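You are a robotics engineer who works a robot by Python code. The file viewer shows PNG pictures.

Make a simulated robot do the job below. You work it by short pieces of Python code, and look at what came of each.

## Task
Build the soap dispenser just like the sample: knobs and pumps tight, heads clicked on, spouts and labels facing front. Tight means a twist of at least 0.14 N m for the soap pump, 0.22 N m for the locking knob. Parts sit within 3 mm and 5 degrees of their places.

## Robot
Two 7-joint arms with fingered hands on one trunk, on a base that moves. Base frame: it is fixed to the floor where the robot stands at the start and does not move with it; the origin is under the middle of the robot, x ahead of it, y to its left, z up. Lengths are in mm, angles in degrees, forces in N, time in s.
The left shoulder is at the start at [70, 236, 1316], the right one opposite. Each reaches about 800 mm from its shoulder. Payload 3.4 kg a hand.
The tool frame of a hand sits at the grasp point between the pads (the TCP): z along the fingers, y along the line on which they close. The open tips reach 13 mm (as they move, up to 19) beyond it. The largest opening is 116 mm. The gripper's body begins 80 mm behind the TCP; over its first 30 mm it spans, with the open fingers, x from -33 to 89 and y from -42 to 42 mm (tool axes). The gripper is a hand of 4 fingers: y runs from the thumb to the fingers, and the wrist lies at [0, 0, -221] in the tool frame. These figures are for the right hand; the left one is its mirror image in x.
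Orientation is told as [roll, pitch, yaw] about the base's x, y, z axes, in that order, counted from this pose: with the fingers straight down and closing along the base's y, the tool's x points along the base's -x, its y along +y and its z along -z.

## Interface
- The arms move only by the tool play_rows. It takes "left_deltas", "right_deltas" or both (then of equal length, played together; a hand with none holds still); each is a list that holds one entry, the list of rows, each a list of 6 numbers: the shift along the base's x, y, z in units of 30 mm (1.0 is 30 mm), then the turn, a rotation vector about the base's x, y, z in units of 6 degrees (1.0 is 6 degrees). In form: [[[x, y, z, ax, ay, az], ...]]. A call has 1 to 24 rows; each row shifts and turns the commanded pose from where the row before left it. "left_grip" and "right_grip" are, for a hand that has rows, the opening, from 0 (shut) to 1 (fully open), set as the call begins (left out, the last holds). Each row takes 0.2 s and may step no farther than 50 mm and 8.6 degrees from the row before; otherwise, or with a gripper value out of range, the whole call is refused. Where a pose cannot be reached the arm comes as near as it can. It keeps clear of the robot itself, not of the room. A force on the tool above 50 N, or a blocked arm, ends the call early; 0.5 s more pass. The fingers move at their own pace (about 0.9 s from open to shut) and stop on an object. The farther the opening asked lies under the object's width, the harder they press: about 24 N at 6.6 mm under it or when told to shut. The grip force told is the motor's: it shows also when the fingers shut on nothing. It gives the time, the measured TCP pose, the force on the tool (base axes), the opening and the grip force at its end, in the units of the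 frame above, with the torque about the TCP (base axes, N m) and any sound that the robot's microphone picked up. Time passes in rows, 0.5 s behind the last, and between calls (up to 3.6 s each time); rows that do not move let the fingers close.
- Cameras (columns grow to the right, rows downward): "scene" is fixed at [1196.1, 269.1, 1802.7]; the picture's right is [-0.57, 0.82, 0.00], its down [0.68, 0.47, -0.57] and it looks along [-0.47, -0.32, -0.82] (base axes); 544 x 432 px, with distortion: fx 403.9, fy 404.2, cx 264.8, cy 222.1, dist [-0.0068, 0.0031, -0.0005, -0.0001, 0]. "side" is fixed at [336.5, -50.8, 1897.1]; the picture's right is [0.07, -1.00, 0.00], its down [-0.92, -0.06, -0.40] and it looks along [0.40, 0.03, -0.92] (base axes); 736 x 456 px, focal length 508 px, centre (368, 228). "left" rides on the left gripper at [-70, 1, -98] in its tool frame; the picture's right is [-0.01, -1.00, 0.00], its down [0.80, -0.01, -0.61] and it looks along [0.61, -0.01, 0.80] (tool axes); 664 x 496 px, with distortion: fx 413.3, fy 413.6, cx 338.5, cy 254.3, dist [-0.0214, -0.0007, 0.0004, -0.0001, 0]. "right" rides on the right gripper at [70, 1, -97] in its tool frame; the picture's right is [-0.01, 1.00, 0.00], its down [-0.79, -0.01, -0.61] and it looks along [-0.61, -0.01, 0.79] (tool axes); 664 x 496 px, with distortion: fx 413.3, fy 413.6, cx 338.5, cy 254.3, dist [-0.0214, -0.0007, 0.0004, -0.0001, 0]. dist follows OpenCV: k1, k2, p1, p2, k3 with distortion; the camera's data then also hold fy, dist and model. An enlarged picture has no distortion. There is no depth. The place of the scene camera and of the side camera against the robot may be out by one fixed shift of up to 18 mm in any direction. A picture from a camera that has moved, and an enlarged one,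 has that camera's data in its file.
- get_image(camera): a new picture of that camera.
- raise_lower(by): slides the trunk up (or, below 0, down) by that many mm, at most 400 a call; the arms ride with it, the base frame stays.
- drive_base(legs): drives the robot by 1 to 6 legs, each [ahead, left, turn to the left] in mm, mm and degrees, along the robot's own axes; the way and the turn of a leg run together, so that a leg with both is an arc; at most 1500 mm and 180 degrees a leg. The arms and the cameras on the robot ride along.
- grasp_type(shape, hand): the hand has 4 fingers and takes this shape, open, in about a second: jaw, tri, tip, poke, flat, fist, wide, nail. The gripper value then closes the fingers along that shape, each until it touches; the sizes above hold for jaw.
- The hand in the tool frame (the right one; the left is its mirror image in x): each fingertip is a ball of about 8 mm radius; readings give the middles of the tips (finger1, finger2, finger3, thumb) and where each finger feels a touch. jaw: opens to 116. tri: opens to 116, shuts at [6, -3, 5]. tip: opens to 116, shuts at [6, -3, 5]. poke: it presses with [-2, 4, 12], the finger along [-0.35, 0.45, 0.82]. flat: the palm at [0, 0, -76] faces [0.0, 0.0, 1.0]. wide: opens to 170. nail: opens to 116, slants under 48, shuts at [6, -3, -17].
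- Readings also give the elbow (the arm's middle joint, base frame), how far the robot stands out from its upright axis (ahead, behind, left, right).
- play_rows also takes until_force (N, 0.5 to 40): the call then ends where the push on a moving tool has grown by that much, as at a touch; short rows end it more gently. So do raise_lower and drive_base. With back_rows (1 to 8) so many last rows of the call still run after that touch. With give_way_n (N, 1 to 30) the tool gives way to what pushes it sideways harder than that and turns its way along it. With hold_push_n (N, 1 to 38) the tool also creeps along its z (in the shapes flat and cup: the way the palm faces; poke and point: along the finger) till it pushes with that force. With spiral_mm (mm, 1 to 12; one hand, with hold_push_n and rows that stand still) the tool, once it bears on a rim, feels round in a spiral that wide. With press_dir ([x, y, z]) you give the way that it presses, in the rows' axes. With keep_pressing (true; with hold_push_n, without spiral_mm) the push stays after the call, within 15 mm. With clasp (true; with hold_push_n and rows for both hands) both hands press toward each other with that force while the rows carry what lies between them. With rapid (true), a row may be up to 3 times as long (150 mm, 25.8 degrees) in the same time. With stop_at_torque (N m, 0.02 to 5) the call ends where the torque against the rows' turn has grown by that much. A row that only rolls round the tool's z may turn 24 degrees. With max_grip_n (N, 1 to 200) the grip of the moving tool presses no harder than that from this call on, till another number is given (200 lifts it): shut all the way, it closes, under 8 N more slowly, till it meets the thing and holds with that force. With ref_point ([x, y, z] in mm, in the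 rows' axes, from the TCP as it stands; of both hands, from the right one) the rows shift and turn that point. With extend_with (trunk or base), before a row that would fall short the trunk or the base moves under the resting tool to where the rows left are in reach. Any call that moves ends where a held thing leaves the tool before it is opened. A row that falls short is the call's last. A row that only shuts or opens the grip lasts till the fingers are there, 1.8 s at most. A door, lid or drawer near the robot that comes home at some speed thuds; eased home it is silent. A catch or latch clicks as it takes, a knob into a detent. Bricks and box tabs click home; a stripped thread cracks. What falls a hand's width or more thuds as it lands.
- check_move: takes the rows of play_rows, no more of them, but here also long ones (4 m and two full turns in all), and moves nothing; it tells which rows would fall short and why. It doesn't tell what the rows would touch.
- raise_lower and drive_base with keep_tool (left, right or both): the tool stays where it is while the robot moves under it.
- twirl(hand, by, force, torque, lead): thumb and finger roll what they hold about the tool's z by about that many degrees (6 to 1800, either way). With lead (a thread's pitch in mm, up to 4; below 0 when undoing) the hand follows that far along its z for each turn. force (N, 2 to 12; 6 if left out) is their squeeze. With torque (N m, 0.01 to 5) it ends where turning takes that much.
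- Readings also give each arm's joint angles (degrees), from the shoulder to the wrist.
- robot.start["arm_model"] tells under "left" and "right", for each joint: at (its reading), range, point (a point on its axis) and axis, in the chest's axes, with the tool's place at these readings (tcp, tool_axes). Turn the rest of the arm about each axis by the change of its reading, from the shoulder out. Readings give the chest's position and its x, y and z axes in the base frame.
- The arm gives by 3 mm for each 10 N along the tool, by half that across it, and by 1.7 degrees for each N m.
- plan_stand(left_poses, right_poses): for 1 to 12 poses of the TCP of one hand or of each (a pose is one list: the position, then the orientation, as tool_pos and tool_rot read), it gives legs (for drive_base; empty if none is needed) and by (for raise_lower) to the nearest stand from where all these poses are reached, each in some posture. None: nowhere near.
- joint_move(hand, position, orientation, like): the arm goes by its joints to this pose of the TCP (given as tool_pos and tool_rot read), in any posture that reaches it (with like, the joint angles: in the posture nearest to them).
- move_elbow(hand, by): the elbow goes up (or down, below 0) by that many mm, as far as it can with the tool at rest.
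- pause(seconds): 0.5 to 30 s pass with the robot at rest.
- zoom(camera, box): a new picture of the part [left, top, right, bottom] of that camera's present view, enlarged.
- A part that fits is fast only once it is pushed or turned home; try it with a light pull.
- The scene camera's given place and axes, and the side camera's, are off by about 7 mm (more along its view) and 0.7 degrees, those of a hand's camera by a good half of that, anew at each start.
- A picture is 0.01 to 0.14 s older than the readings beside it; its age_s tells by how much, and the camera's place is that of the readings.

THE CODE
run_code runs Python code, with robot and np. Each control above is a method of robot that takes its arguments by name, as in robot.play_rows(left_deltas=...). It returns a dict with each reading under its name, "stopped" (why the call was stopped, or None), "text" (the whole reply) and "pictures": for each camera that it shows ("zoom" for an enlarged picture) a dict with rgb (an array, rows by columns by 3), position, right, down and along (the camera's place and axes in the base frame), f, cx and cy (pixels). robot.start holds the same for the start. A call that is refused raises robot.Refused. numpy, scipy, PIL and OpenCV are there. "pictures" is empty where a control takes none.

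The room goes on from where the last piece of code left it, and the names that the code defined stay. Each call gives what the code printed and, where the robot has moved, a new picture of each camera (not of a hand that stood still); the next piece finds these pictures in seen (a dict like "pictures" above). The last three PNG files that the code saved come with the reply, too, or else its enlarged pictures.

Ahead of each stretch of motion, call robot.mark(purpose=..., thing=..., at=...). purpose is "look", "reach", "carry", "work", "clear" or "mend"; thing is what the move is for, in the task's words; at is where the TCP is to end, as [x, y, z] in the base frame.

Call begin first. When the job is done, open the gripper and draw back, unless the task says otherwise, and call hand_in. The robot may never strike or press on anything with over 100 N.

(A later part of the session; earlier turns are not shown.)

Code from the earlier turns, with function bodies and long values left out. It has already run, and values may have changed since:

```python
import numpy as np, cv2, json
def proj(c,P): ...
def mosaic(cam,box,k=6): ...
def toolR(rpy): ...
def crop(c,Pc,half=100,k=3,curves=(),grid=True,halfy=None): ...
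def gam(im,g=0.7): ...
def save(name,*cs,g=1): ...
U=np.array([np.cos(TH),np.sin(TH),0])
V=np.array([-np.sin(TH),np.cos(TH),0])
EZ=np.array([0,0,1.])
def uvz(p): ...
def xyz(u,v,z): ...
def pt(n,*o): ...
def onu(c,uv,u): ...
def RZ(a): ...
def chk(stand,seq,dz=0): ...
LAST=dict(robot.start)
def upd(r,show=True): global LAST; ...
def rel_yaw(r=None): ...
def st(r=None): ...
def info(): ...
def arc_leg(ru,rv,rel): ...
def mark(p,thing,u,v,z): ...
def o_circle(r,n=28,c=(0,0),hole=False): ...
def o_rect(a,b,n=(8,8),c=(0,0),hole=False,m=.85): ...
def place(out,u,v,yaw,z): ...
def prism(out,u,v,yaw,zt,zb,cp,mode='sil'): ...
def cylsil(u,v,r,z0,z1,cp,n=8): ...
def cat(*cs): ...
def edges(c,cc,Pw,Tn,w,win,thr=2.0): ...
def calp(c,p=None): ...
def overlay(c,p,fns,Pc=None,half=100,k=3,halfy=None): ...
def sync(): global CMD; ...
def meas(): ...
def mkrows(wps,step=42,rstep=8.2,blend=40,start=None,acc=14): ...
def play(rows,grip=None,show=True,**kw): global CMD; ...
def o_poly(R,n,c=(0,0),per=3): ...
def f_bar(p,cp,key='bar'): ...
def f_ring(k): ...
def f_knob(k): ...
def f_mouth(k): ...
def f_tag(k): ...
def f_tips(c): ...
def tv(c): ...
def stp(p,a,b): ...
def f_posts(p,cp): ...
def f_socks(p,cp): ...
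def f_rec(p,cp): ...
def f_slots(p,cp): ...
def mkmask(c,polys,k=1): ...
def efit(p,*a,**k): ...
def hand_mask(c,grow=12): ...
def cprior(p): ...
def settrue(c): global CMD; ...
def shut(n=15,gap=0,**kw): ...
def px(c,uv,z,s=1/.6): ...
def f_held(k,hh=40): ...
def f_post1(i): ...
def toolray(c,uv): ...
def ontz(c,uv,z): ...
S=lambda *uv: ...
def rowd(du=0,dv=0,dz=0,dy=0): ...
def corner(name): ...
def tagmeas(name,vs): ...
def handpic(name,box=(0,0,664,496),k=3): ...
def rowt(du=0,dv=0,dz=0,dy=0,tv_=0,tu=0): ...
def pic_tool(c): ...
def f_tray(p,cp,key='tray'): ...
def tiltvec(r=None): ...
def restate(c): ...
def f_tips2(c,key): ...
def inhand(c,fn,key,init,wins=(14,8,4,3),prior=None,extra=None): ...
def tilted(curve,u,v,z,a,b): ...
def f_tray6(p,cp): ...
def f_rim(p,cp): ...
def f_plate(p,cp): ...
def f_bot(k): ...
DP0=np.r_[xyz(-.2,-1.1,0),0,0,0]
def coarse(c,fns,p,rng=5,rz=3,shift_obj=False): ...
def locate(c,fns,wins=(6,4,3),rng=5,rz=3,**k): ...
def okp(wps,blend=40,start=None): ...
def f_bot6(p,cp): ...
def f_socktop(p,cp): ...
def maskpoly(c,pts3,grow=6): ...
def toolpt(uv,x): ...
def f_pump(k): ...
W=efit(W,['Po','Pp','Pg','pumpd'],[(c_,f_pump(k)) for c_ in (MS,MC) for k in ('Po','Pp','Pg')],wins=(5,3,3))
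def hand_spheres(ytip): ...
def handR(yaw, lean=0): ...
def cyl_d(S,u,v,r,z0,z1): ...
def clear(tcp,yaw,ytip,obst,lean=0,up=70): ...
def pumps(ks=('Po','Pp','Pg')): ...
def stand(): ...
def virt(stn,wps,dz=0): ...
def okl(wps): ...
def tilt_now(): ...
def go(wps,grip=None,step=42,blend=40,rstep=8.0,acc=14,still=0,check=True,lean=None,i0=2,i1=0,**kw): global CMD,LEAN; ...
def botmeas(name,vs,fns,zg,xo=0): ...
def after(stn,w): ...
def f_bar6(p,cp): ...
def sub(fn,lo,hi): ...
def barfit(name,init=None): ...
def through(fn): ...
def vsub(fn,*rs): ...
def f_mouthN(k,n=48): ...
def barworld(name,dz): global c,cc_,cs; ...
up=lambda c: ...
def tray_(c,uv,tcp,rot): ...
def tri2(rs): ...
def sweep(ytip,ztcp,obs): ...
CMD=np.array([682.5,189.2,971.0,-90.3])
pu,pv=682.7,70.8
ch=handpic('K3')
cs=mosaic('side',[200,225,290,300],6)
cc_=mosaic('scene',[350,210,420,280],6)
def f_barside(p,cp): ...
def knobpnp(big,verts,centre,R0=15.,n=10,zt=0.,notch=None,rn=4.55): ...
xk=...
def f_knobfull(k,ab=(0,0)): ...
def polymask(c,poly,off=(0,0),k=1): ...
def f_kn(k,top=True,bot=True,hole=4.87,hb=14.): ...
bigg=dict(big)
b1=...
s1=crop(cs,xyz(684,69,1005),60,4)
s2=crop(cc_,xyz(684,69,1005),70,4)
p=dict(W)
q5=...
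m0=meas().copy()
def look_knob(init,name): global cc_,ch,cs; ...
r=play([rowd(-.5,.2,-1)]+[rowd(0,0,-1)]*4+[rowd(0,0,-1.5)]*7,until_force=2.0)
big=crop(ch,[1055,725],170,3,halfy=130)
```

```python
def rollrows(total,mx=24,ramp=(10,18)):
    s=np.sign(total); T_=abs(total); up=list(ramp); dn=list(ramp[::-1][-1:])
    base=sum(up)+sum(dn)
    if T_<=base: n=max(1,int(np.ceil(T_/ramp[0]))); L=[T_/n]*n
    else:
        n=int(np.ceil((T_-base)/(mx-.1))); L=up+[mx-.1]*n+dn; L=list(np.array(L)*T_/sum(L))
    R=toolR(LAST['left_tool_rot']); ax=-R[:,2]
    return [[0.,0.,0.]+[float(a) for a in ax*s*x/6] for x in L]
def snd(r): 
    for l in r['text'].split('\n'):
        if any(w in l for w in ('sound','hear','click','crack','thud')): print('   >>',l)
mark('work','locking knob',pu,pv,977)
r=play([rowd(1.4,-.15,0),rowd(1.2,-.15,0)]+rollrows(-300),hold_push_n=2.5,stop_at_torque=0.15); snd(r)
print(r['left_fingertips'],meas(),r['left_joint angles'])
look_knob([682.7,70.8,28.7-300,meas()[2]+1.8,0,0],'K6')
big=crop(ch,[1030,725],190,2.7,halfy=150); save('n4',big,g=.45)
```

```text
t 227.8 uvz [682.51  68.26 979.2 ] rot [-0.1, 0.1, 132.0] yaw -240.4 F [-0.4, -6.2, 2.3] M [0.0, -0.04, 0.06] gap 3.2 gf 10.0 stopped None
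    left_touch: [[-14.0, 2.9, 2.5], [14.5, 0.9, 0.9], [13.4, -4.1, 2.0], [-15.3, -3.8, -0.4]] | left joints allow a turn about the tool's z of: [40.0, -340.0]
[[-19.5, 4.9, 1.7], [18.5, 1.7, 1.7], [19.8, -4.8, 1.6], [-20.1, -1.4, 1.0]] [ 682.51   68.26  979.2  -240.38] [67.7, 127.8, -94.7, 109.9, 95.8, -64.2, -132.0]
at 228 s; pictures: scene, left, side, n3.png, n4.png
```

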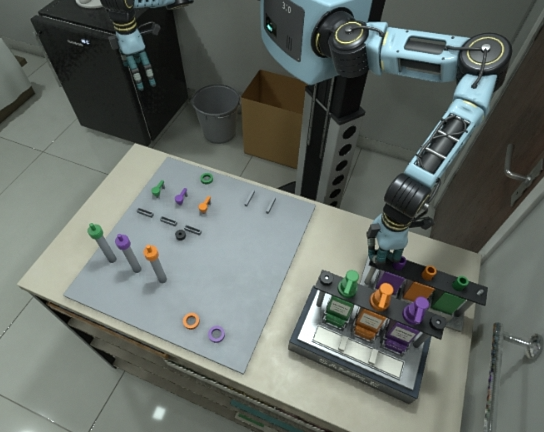

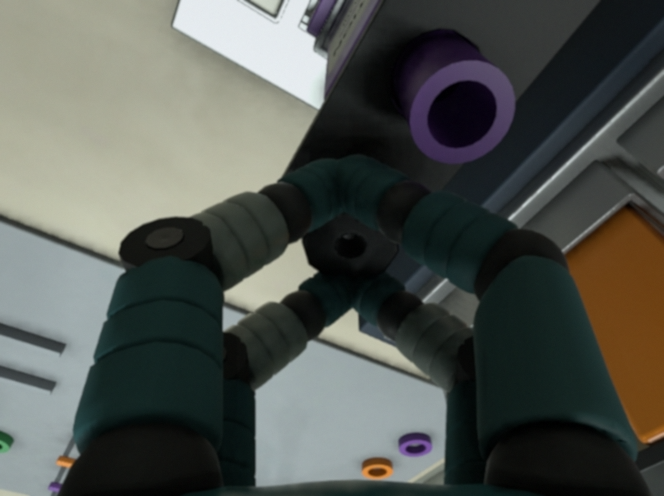

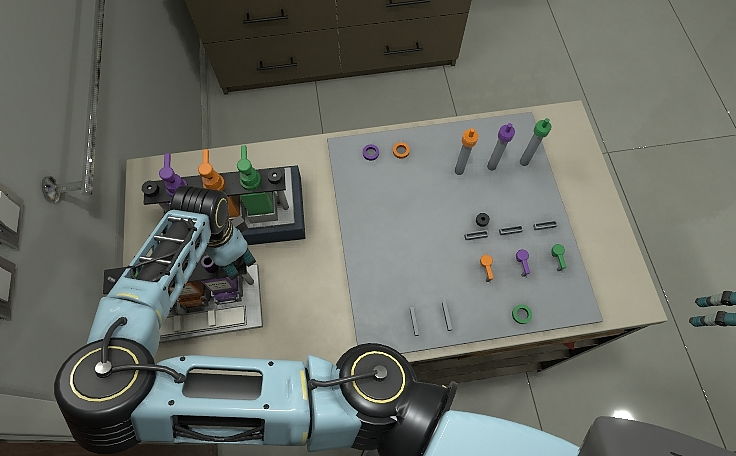

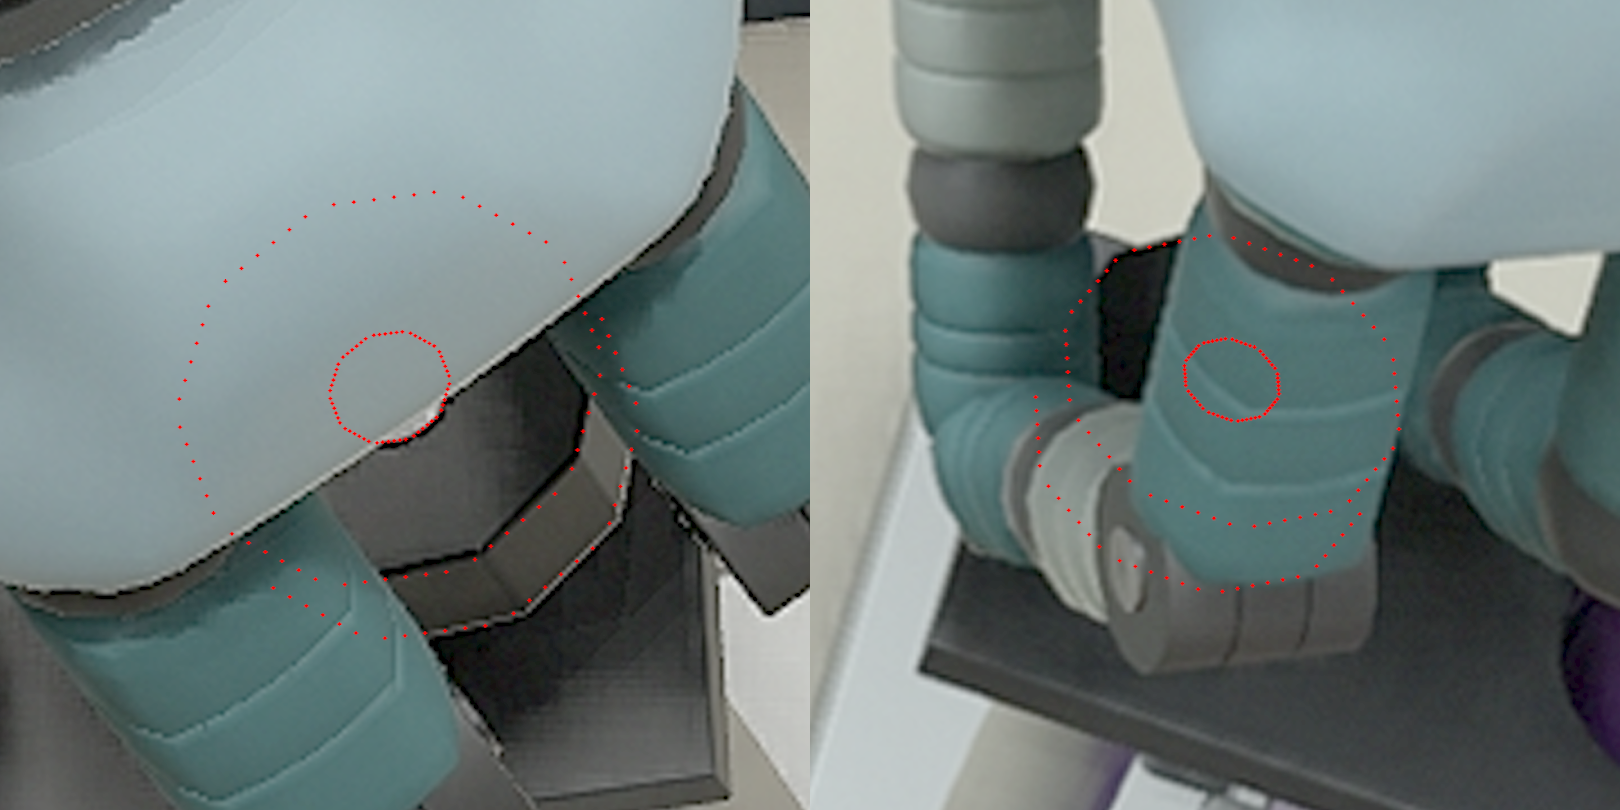

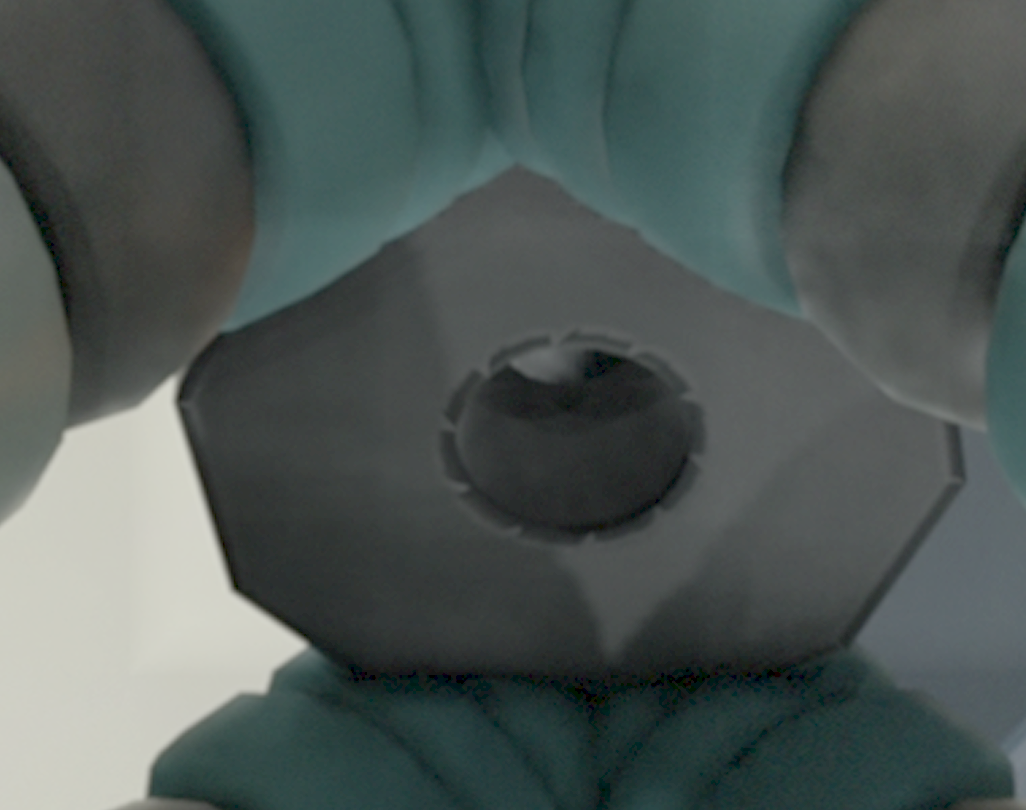

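```python
r=play([[0.]*6,rowd(0,.5,6),rowd(0,.5,7)]+rollrows(300),grip=15); snd(r)
print(r['left_fingertips'],meas(),r['left_joint angles'])
ch=handpic('K7'); hand_mask(ch,6)
locate(ch,[f_mouthN('Mp',32),f_barside],wins=(12,6,4,3))
def fitknob(ch,u,v,z0,yaw0=None,show=True):
    c=dict(ch); c['rgb']=cv2.GaussianBlur(gam(ch['rgb'],.5),(0,0),1.0); best=None
    for y0 in ([yaw0] if yaw0 is not None else (0,9,18,27)):
        p=dict(W); p['kk']=np.array([u,v,y0,z0,0,0.])
        q=efit(p,['kk'],[(c,f_kn('kk',bot=False,hole=4.4))],wins=(12,7,4,3),prior=lambda p:[p['kk'][4:]/.3,(p['kk'][:2]-[u,v])/.4],thr=.6,verbose=False)
        t,n,ok=edges(c,calp(c,q),*f_kn('kk',bot=False,hole=4.4)(q,calp(c,q)['position']),3,.6); e=np.abs(np.einsum('ij,ij->i',proj(calp(c,q),f_kn('kk',bot=False,hole=4.4)(q,calp(c,q)['position'])[0])-t,n))
        sc=np.sum((ok>0)&(e<1))
        if best is None or sc>best[0]: best=(sc,q)
    q=best[1]; print('knob',q['kk'],best[0])
    if show: save('n4',overlay(c,q,[f_kn('kk',bot=False,hole=4.4)],half=220,k=2.2,halfy=180))
    return q['kk']
kk=fitknob(ch,682.7,70.8,980.5)
```

```text
t 232.5 uvz [683.35  73.5  990.  ] rot [-0.3, 0.1, 72.2] yaw 59.8 F [0.3, 0.4, 0.1] M [-0.02, 0.0, 0.01] gap 15.6 gf 0.0 stopped None
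    left joints allow a turn about the tool's z of: [340.0, -10.0]
[[-19.6, 15.9, 4.7], [19.0, 16.5, 5.0], [18.5, -16.1, 5.2], [-19.0, -16.7, 5.0]] [683.35  73.5  990.    59.82] [46.3, 129.3, -84.3, 109.9, 108.5, -54.0, 164.2]
fit [(51, 0.29), (17, 0.09)]
dp [-2.43 -1.45  0.81] [ 0.01 -0.1   0.06] sd [0.08 0.06 0.21 0.13 0.08 0.09]
true TCP [682.5   73.33 990.75  59.96]
knob [682.59  70.82  22.2  981.72  -0.1   -0.02] 78
at 232 s; pictures: scene, left, side, n4.png
```

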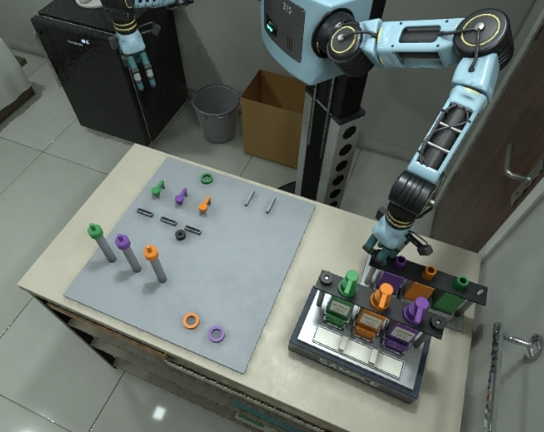

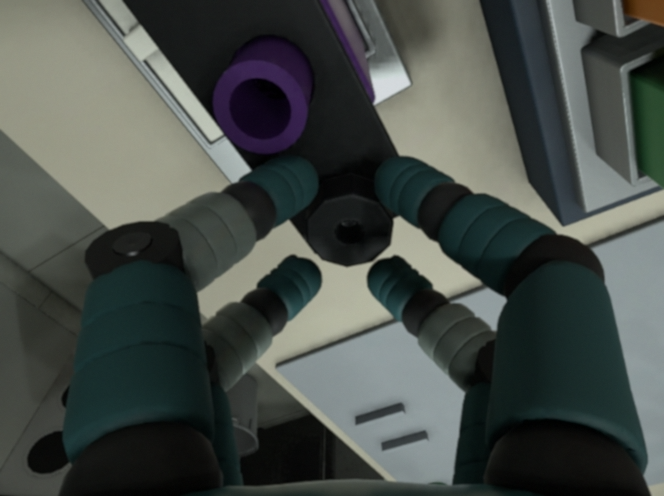

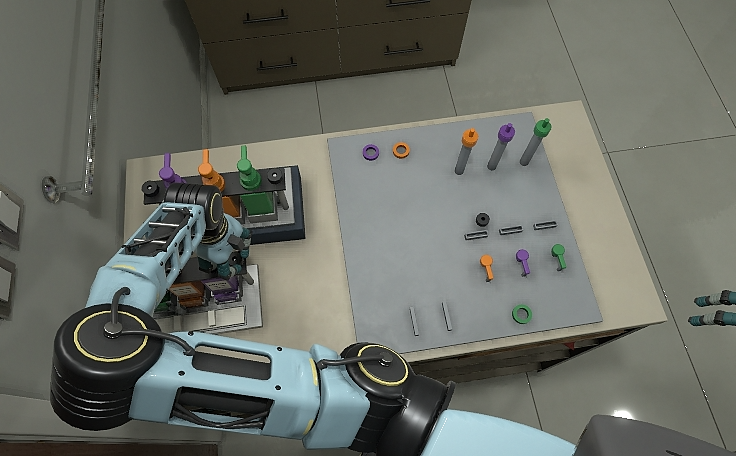

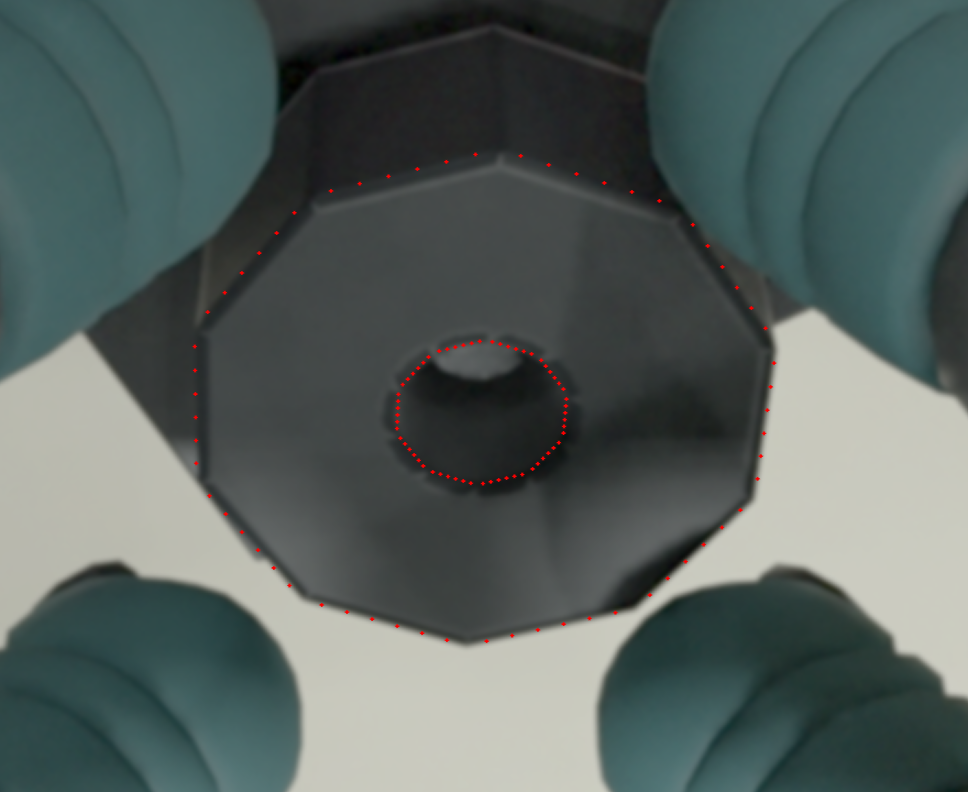

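```python
def down_grip(u,v,z,n=7,dyaw=0):
    d=np.array([u,v,z])-CMD[:3]
    r=play([rowd(d[0]*.7,d[1]*.7,d[2]*.4,dyaw/2),rowd(d[0]*.3,d[1]*.3,d[2]*.6,dyaw/2)])
    r=shut(n); print('    touch',r.get('left_touch')); return r
r=down_grip(pu,pv+.4,981.3,7)
r=play(rollrows(-320),hold_push_n=2.0,stop_at_torque=0.14); snd(r)
print(r['left_fingertips'],meas(),r['left_joint angles'])
ch=handpic('K8'); hand_mask(ch,6); locate(ch,[f_mouthN('Mp',32),f_barside],wins=(12,6,4,3))
kk=fitknob(ch,682.7,70.8,980.5)
```

```text
t 233.3 uvz [684.64  71.48 980.8 ] rot [-0.3, 0.1, 72.1] yaw 59.7 F [0.1, -0.2, -0.4] M [0.04, 0.0, -0.02] gap 15.6 gf 0.1 stopped None
    left joints allow a turn about the tool's z of: [340.0, -40.0]
t 234.6 uvz [685.09  71.18 980.  ] rot [-0.3, 0.1, 72.1] yaw 59.7 F [0.3, -1.0, 1.0] M [-0.01, 0.01, 0.04] gap 3.1 gf 5.3 stopped None
    left_mean force: [-0.26, -0.09, -0.19] | left_touch: [[-14.6, 4.8, 3.6], [13.5, 7.8, 4.1], [13.2, -6.5, 4.0], [-15.3, -1.0, 3.5]] | left joints allow a turn about the tool's z of: [340.0, -40.0]
    tips [[-19.2, 8.9, 4.0], [19.1, 11.6, 3.5], [19.5, -10.0, 3.3], [-18.5, -5.1, 4.4]]
    touch [[-14.6, 4.8, 3.6], [13.5, 7.8, 4.1], [13.2, -6.5, 4.0], [-15.3, -1.0, 3.5]]
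t 238.1 uvz [683.44  72.05 977.7 ] rot [-0.2, -0.3, 112.4] yaw -260.0 F [-1.5, 0.1, 1.9] M [0.04, 0.01, 0.02] gap 1.6 gf 7.4 stopped None
    left_touch: [[-14.9, 4.2, 4.4], [14.1, 7.0, 2.6], [12.6, -5.7, 3.7], [-14.9, -2.0, 2.5]] | left joints allow a turn about the tool's z of: [20.0, -330.0]
[[-19.2, 8.9, 4.0], [18.7, 10.2, 3.0], [18.8, -7.4, 3.8], [-18.5, -5.1, 4.4]] [ 683.44   72.05  977.7  -259.98] [63.2, 127.4, -92.6, 109.7, 97.8, -62.0, -151.8]
fit [(53, 0.32), (21, 1.08)]
dp [-1.15 -1.11 -0.31] [-0.01 -0.19  0.13] sd [0.11 0.05 0.16 0.14 0.08 0.13]
true TCP [ 683.01   70.98  978.44 -259.89]
knob [682.39  71.16  25.85 981.4   -0.13  -0.06] 25
at 238 s; pictures: scene, left, side, n4.png
```

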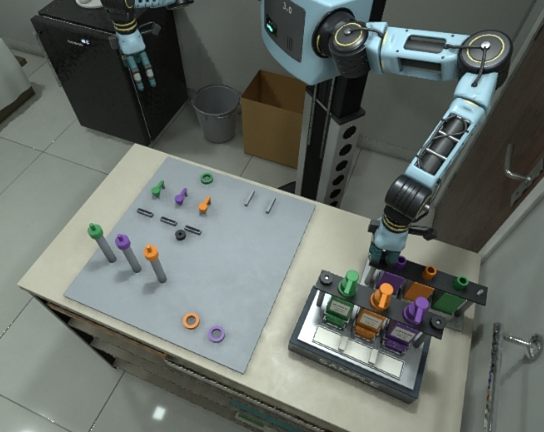

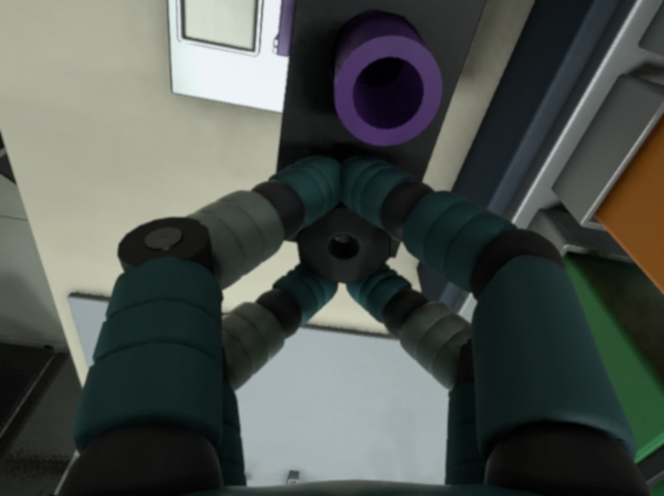

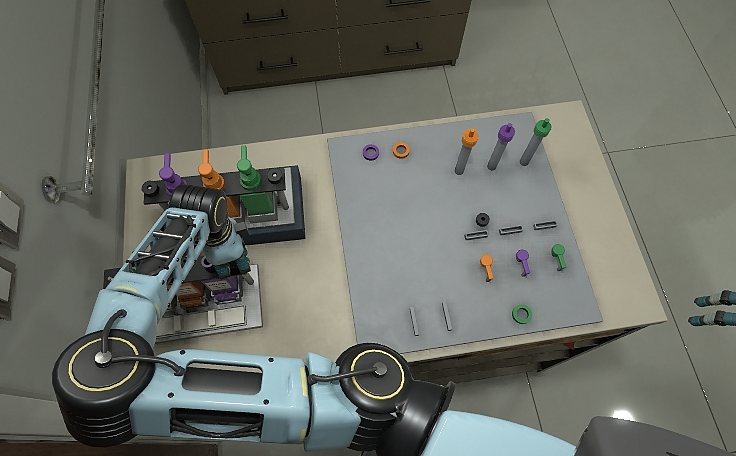

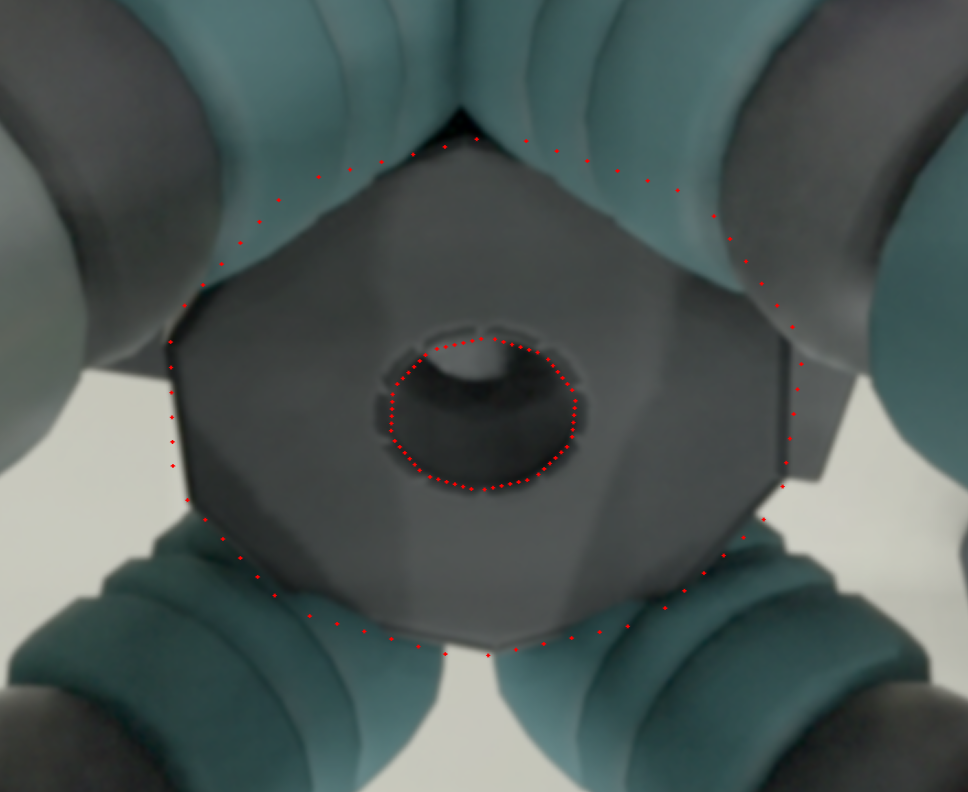

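```python
def yaw_now(lo=-275):
    y=rel_yaw()
    return y
KN=[0]
def back(total,zup,gap=15):
    dz=zup-CMD[2]
    r=play([[0.]*6,rowd(0,0,dz*.45),rowd(0,0,dz*.55)]+rollrows(total),grip=gap); snd(r); return r
def see(neck,u,v,z0,fk=True):
    global ch,kk
    KN[0]+=1; ch=handpic('KK%d'%KN[0]); hand_mask(ch,6); locate(ch,[f_mouthN(neck,32),f_barside],wins=(12,6,4,3))
    if fk: kk=fitknob(ch,u,v,z0)
r=back(318,990)
see('Mp',pu,pv,980.6)
r=down_grip(pu-.3,pv,980.6,7)
r=play(rollrows(-320),hold_push_n=2.0,stop_at_torque=0.14); snd(r)
print(r['left_fingertips'],meas(),r['left_joint angles'])
see('Mp',pu,pv,979.5)
```

```text
t 243.0 uvz [682.98  71.84 989.2 ] rot [0.2, 0.1, 70.5] yaw 58.1 F [-0.6, 0.2, 0.8] M [-0.03, 0.0, 0.02] gap 15.1 gf 0.1 stopped None
    left joints allow a turn about the tool's z of: [330.0, -40.0]
fit [(55, 0.32), (18, 0.4)]
dp [-0.46 -2.15  2.15] [-0.03 -0.23 -0.1 ] sd [0.09 0.05 0.18 0.11 0.08 0.09]
true TCP [683.66  70.95 989.35  58.02]
knob [682.63  70.75  -4.37 980.65  -0.13  -0.05] 66
t 243.8 uvz [683.08  72.74 979.2 ] rot [0.3, 0.1, 70.5] yaw 58.1 F [-0.4, 0.2, 0.1] M [0.0, -0.01, -0.01] gap 15.1 gf 0.0 stopped None
    left joints allow a turn about the tool's z of: [330.0, -40.0]
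t 244.9 uvz [682.98  72.76 979.  ] rot [0.3, 0.0, 70.5] yaw 58.1 F [1.2, 0.3, 0.8] M [-0.02, 0.01, 0.02] gap 1.0 gf 5.8 stopped None
    left_mean force: [0.12, 0.09, 0.34] | left_touch: [[-14.4, 4.9, 5.1], [12.3, 5.8, 5.3], [13.9, -7.3, 5.4], [-12.9, -6.1, 5.1]] | left joints allow a turn about the tool's z of: [330.0, -40.0]
    tips [[-18.6, 8.2, 4.9], [19.0, 9.0, 5.3], [19.5, -11.0, 4.6], [-19.4, -9.0, 5.5]]
    touch [[-14.4, 4.9, 5.1], [12.3, 5.8, 5.3], [13.9, -7.3, 5.4], [-12.9, -6.1, 5.1]]
t 248.5 uvz [682.5   71.03 978.2 ] rot [0.1, -0.3, 110.4] yaw -262.0 F [1.1, -0.5, 2.1] M [-0.01, -0.03, 0.04] gap 1.8 gf 6.5 stopped None
    left_touch: [[-14.4, 5.0, 4.1], [13.9, 5.2, 3.7], [14.2, -6.2, 3.4], [-14.6, -3.9, 3.7]] | left joints allow a turn about the tool's z of: [10.0, -360.0]
[[-18.9, 7.8, 3.8], [19.4, 6.8, 3.1], [19.5, -8.7, 3.8], [-19.3, -7.1, 4.4]] [ 682.5    71.03  978.2  -261.98] [59.5, 127.5, -91.1, 109.9, 99.6, -60.0, -154.1]
fit [(52, 0.33), (21, 0.38)]
dp [ 0.96 -1.58 -0.95] [ 0.04 -0.3   0.07] sd [0.09 0.05 0.13 0.12 0.08 0.11]
true TCP [ 682.35   70.6   977.94 -261.89]
knob [682.71  71.11   7.74 980.72  -0.07  -0.02] 24
at 249 s; pictures: scene, side, n4.png
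```

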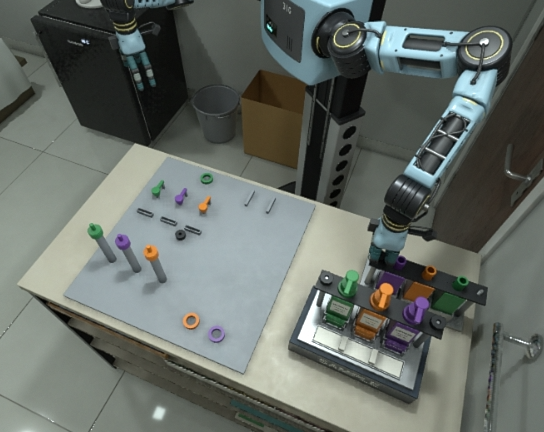

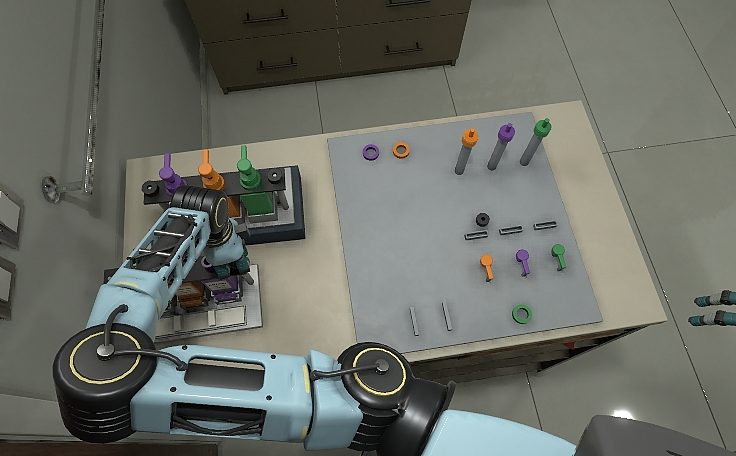

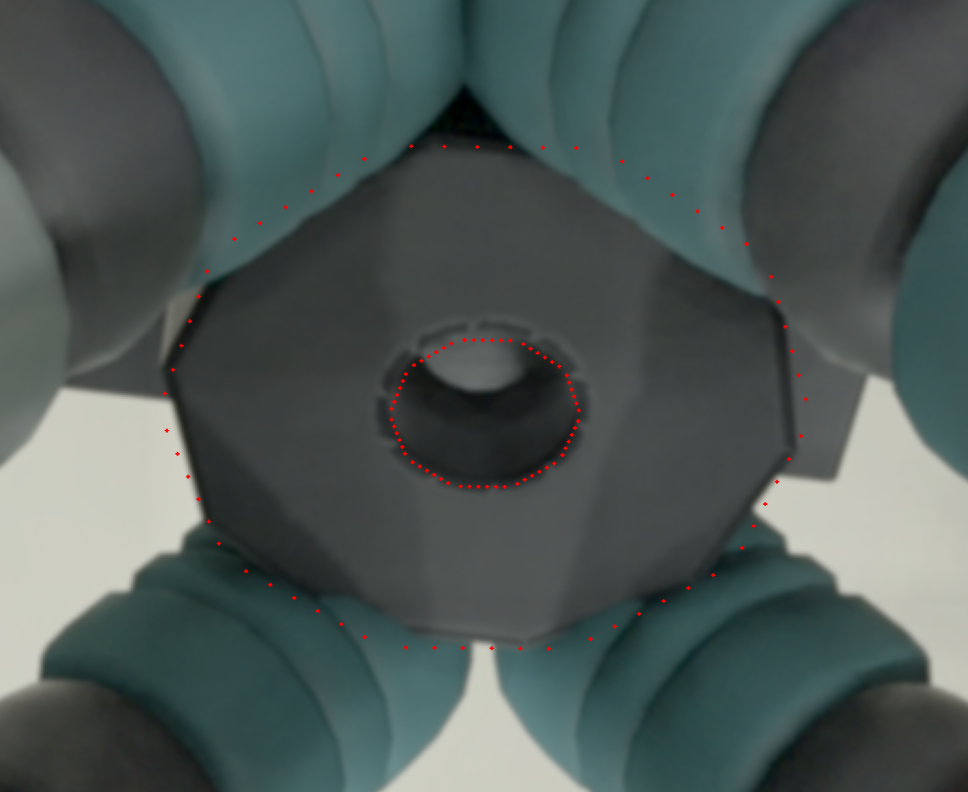

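```python
r=back(320,989.5)
see('Mp',pu,pv,979.5)
ztop=kk[3]
r=down_grip(pu,pv-.2,ztop+.8,7)
r=play(rollrows(-320),hold_push_n=2.0,stop_at_torque=0.14); snd(r)
print(r['left_fingertips'],meas(),r['left_joint angles'])
see('Mp',pu,pv,978.5,fk=False)
save('n4',crop(ch,[1030,725],190,2.4,halfy=150),g=.45)
```

```text
t 253.3 uvz [684.35  70.62 988.4 ] rot [0.4, -0.1, 70.3] yaw 57.9 F [-0.1, 0.8, 0.2] M [0.02, 0.01, 0.0] gap 14.6 gf 0.0 stopped None
    left joints allow a turn about the tool's z of: [330.0, -40.0]
fit [(55, 0.34), (18, 0.19)]
dp [-0.77 -0.78  0.67] [-0.06 -0.18 -0.02] sd [0.09 0.05 0.18 0.11 0.07 0.08]
true TCP [682.24  70.52 988.73  57.86]
knob [682.61  70.79  -1.59 979.62  -0.02  -0.03] 65
t 254.1 uvz [682.55  73.58 980.3 ] rot [0.4, -0.1, 70.2] yaw 57.8 F [-0.2, 0.5, 0.6] M [-0.03, 0.01, 0.0] gap 14.6 gf 0.0 stopped None
    left_touch: [-, -, [13.2, -9.9, 5.1], -] | left joints allow a turn about the tool's z of: [330.0, -40.0]
t 255.4 uvz [682.29  73.33 979.9 ] rot [0.5, -0.1, 70.0] yaw 57.6 F [-0.3, -0.6, 0.0] M [-0.02, 0.03, -0.01] gap 1.6 gf 4.6 stopped None
    left_mean force: [-0.08, -0.41, 0.14] | left_touch: [-, [14.1, 7.2, 4.3], [14.1, -8.8, 4.4], -] | left joints allow a turn about the tool's z of: [330.0, -40.0]
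    tips [[-18.6, 7.3, 3.5], [18.9, 10.8, 4.2], [19.0, -12.6, 4.6], [-19.0, -5.0, 4.3]]
    touch [None, [14.1, 7.2, 4.3], [14.1, -8.8, 4.4], None]
t 259.1 uvz [682.2   70.58 977.6 ] rot [0.0, -0.7, 110.3] yaw -262.1 F [-2.9, -3.1, 1.7] M [-0.04, -0.01, 0.03] gap 0.8 gf 7.0 stopped None
    left_touch: [-, [13.5, 4.9, 4.6], [13.9, -9.2, 4.3], [-16.7, -2.6, 1.6]] | left joints allow a turn about the tool's z of: [10.0, -360.0]
[[-18.6, 7.3, 3.5], [19.4, 8.0, 4.8], [18.8, -9.3, 4.3], [-19.2, -1.0, 2.3]] [ 682.2    70.58  977.6  -262.08] [56.8, 127.3, -90.0, 109.8, 100.5, -58.9, -154.2]
fit [(50, 0.35), (23, 1.56)]
dp [-1.7  -1.73  0.59] [ 0.03 -0.37  0.1 ] sd [0.09 0.05 0.16 0.14 0.09 0.11]
true TCP [ 681.45   70.74  977.79 -262.1 ]
at 259 s; pictures: scene, side, n4.png
```

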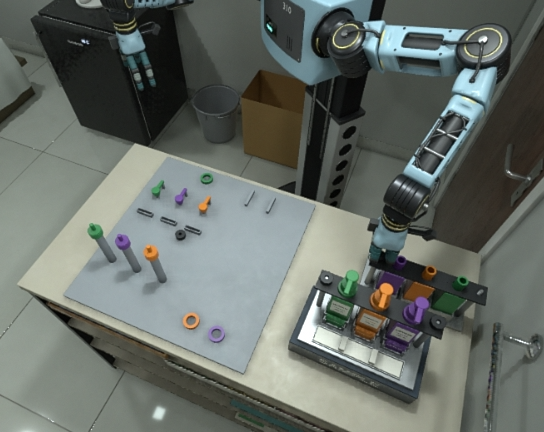

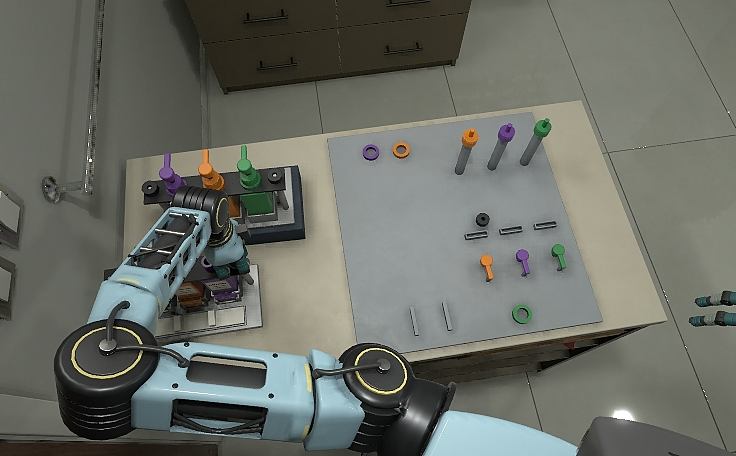

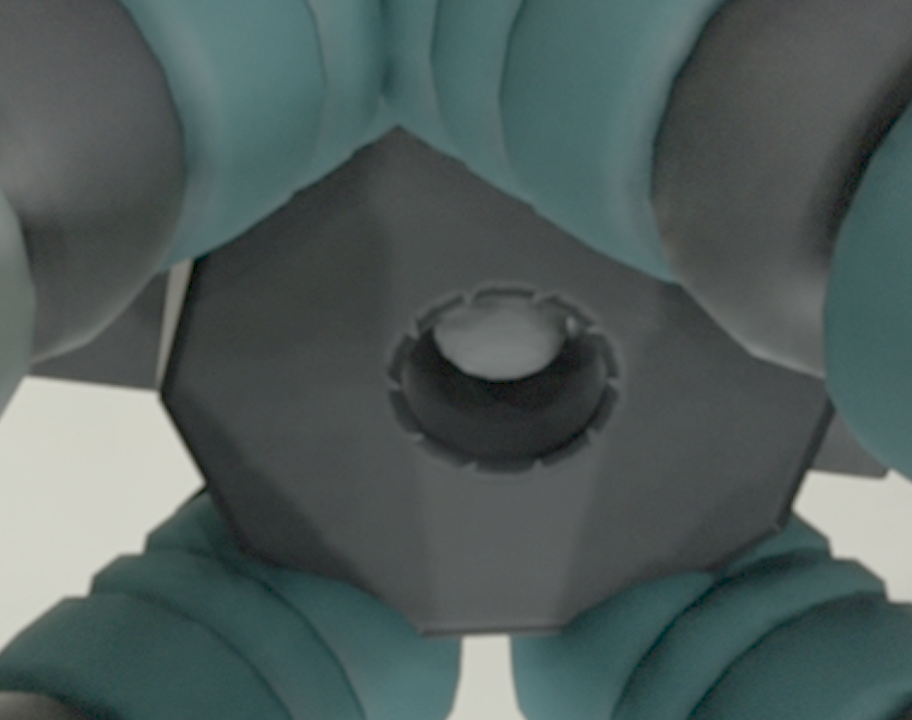

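```python
r=back(320,988.5)
see('Mp',pu,pv,978.5)
ztop=kk[3]
r=down_grip(pu-.3,pv-.9,ztop+.6,8)
r=play(rollrows(-320,mx=20),hold_push_n=2.0,stop_at_torque=0.14); snd(r)
print(r['left_fingertips'],meas(),r['left_joint angles'],uvz(np.array(r['left_elbow'])))
see('Mp',pu,pv,978.5,fk=False)
save('n4',crop(ch,[1030,725],190,2.4,halfy=150),g=.45)
```

```text
t 263.9 uvz [685.61  72.6  987.1 ] rot [0.7, -0.4, 70.6] yaw 58.2 F [-0.1, 0.4, -0.6] M [0.05, 0.03, 0.02] gap 15.3 gf 0.2 stopped None
    left joints allow a turn about the tool's z of: [330.0, -40.0]
fit [(51, 0.3), (14, 0.34)]
dp [-0.49 -1.07  0.22] [-0.03 -0.24 -0.13] sd [0.09 0.05 0.18 0.12 0.08 0.09]
true TCP [682.84  72.39 987.04  58.08]
knob [682.61  70.68   8.51 978.25  -0.06   0.07] 79
t 264.8 uvz [685.25  70.53 979.7 ] rot [0.7, -0.5, 70.4] yaw 58.0 F [0.1, 0.5, -0.3] M [-0.01, 0.01, -0.02] gap 15.3 gf 0.1 stopped None
    left joints allow a turn about the tool's z of: [340.0, -40.0]
t 265.9 uvz [685.53  70.36 979.9 ] rot [0.7, -0.5, 70.4] yaw 58.0 F [0.8, -0.2, -0.3] M [0.01, 0.03, -0.04] gap 0.2 gf 8.4 stopped None
    left_mean force: [0.34, 0.25, 0.34] | left_touch: [[-12.8, 8.5, 4.8], [12.2, 6.6, 4.7], [13.5, -6.3, 5.3], [-14.4, -6.4, 4.6]] | left joints allow a turn about the tool's z of: [340.0, -40.0]
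    tips [[-19.6, 11.5, 5.2], [19.3, 9.0, 5.9], [19.6, -9.9, 4.7], [-18.2, -8.1, 5.2]]
    touch [[-12.8, 8.5, 4.8], [12.2, 6.6, 4.7], [13.5, -6.3, 5.3], [-14.4, -6.4, 4.6]]
t 269.9 uvz [682.47  68.58 974.7 ] rot [0.0, -0.5, 140.4] yaw -232.0 F [-1.1, -1.9, 0.4] M [-0.05, -0.05, -0.05] gap 0.2 gf 7.8 stopped stopped in row 18 (left hand): the torque grew by the amount asked; the commanded pose is now the measured one
    left_touch: [[-16.1, 5.2, 4.0], -, -, [-17.3, -2.1, -0.1]] | left joints allow a turn about the tool's z of: [50.0, -330.0] | stopped in row 18 (left hand): the torque grew by the amount asked; the commanded pose is now the measured one
[[-18.9, 8.2, 3.9], [19.1, -0.9, 1.2], [19.0, -8.2, 3.9], [-21.6, 0.4, 1.2]] [ 682.47   68.58  974.7  -231.98] [52.8, 126.9, -88.3, 109.9, 102.6, -56.6, -124.3] [ 429.44  119.2  1359.2 ]
fit [(57, 0.33), (15, 1.72)]
dp [-0.15 -0.25  0.04] [-0.01 -0.06 -0.05] sd [0.12 0.04 0.17 0.14 0.1  0.13]
true TCP [ 683.03   68.73  975.64 -232.06]
at 270 s; pictures: scene, left, side, n4.png
```

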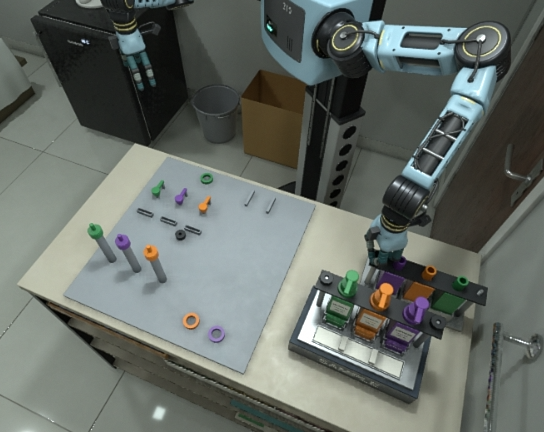

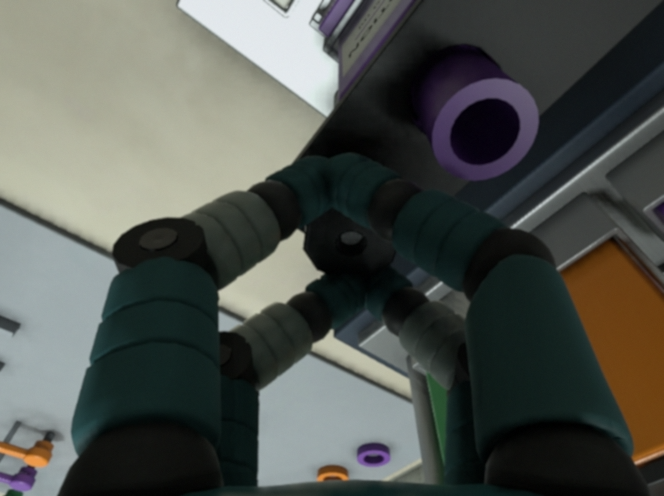

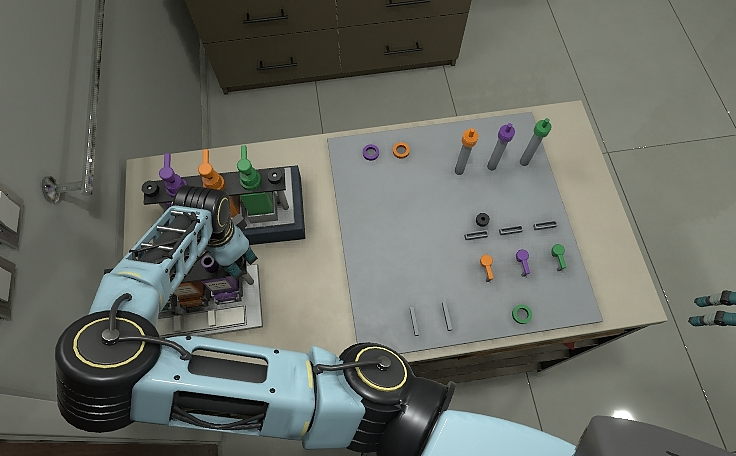

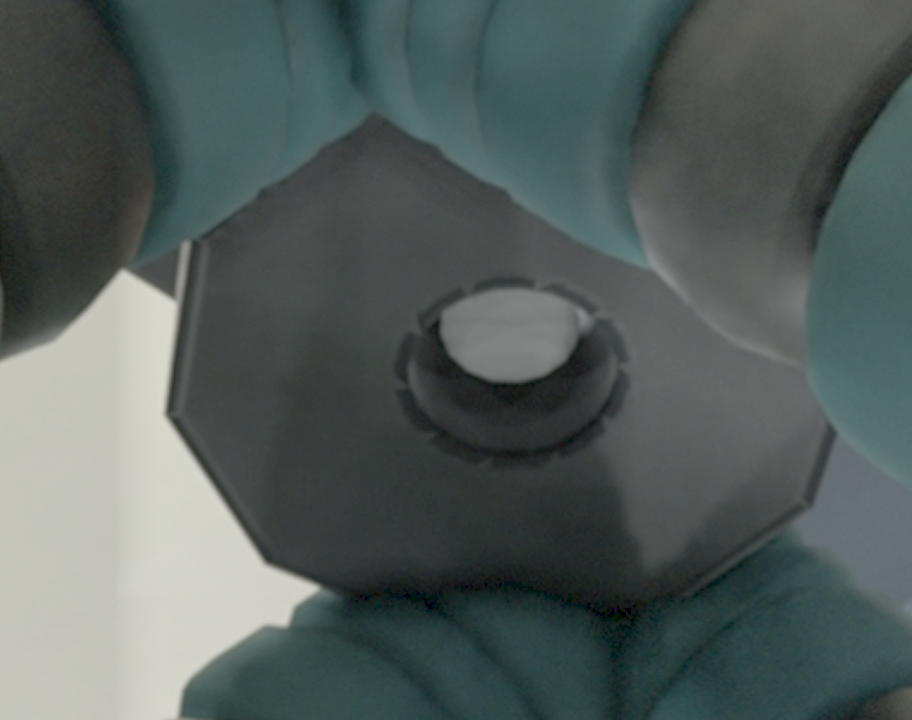

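```python
dz=991-CMD[2]
r=play([[0.]*6,rowd(0,0,dz*.45),rowd(0,0,dz*.55)]+rollrows(175),grip=13); snd(r)
see('Mp',pu,pv,977.3) if False else None
ch=handpic('KK20'); hand_mask(ch,6)
def f_barend(p,cp):
    u,v,yaw,z=p['bar']; return prism(o_rect(135,24,(60,10),m=.985),u,v,yaw,z,z,cp,'top')
ch['dp']=DP0.copy()
save('n5',overlay(ch,W,[f_barend,f_mouth('Mp')],Pc=[996,744],half=990,k=0.55,halfy=740),g=.6)
cs=mosaic('side',[200,225,290,300],6); cc_=mosaic('scene',[350,210,420,280],6); save('n3',gam(cv2.resize(cs['rgb'],None,fx=1.7,fy=1.7),.7),gam(cv2.resize(cc_['rgb'],None,fx=1.8,fy=1.8),.7))
```

```text
t 273.4 uvz [682.22  68.84 990.8 ] rot [-0.4, 0.8, -44.7] yaw -57.1 F [0.3, 0.5, -0.9] M [0.01, 0.02, -0.01] gap 12.3 gf 0.0 stopped None
    left joints allow a turn about the tool's z of: [220.0, -160.0]
at 273 s; pictures: scene, left, side, n5.png, n3.png
```

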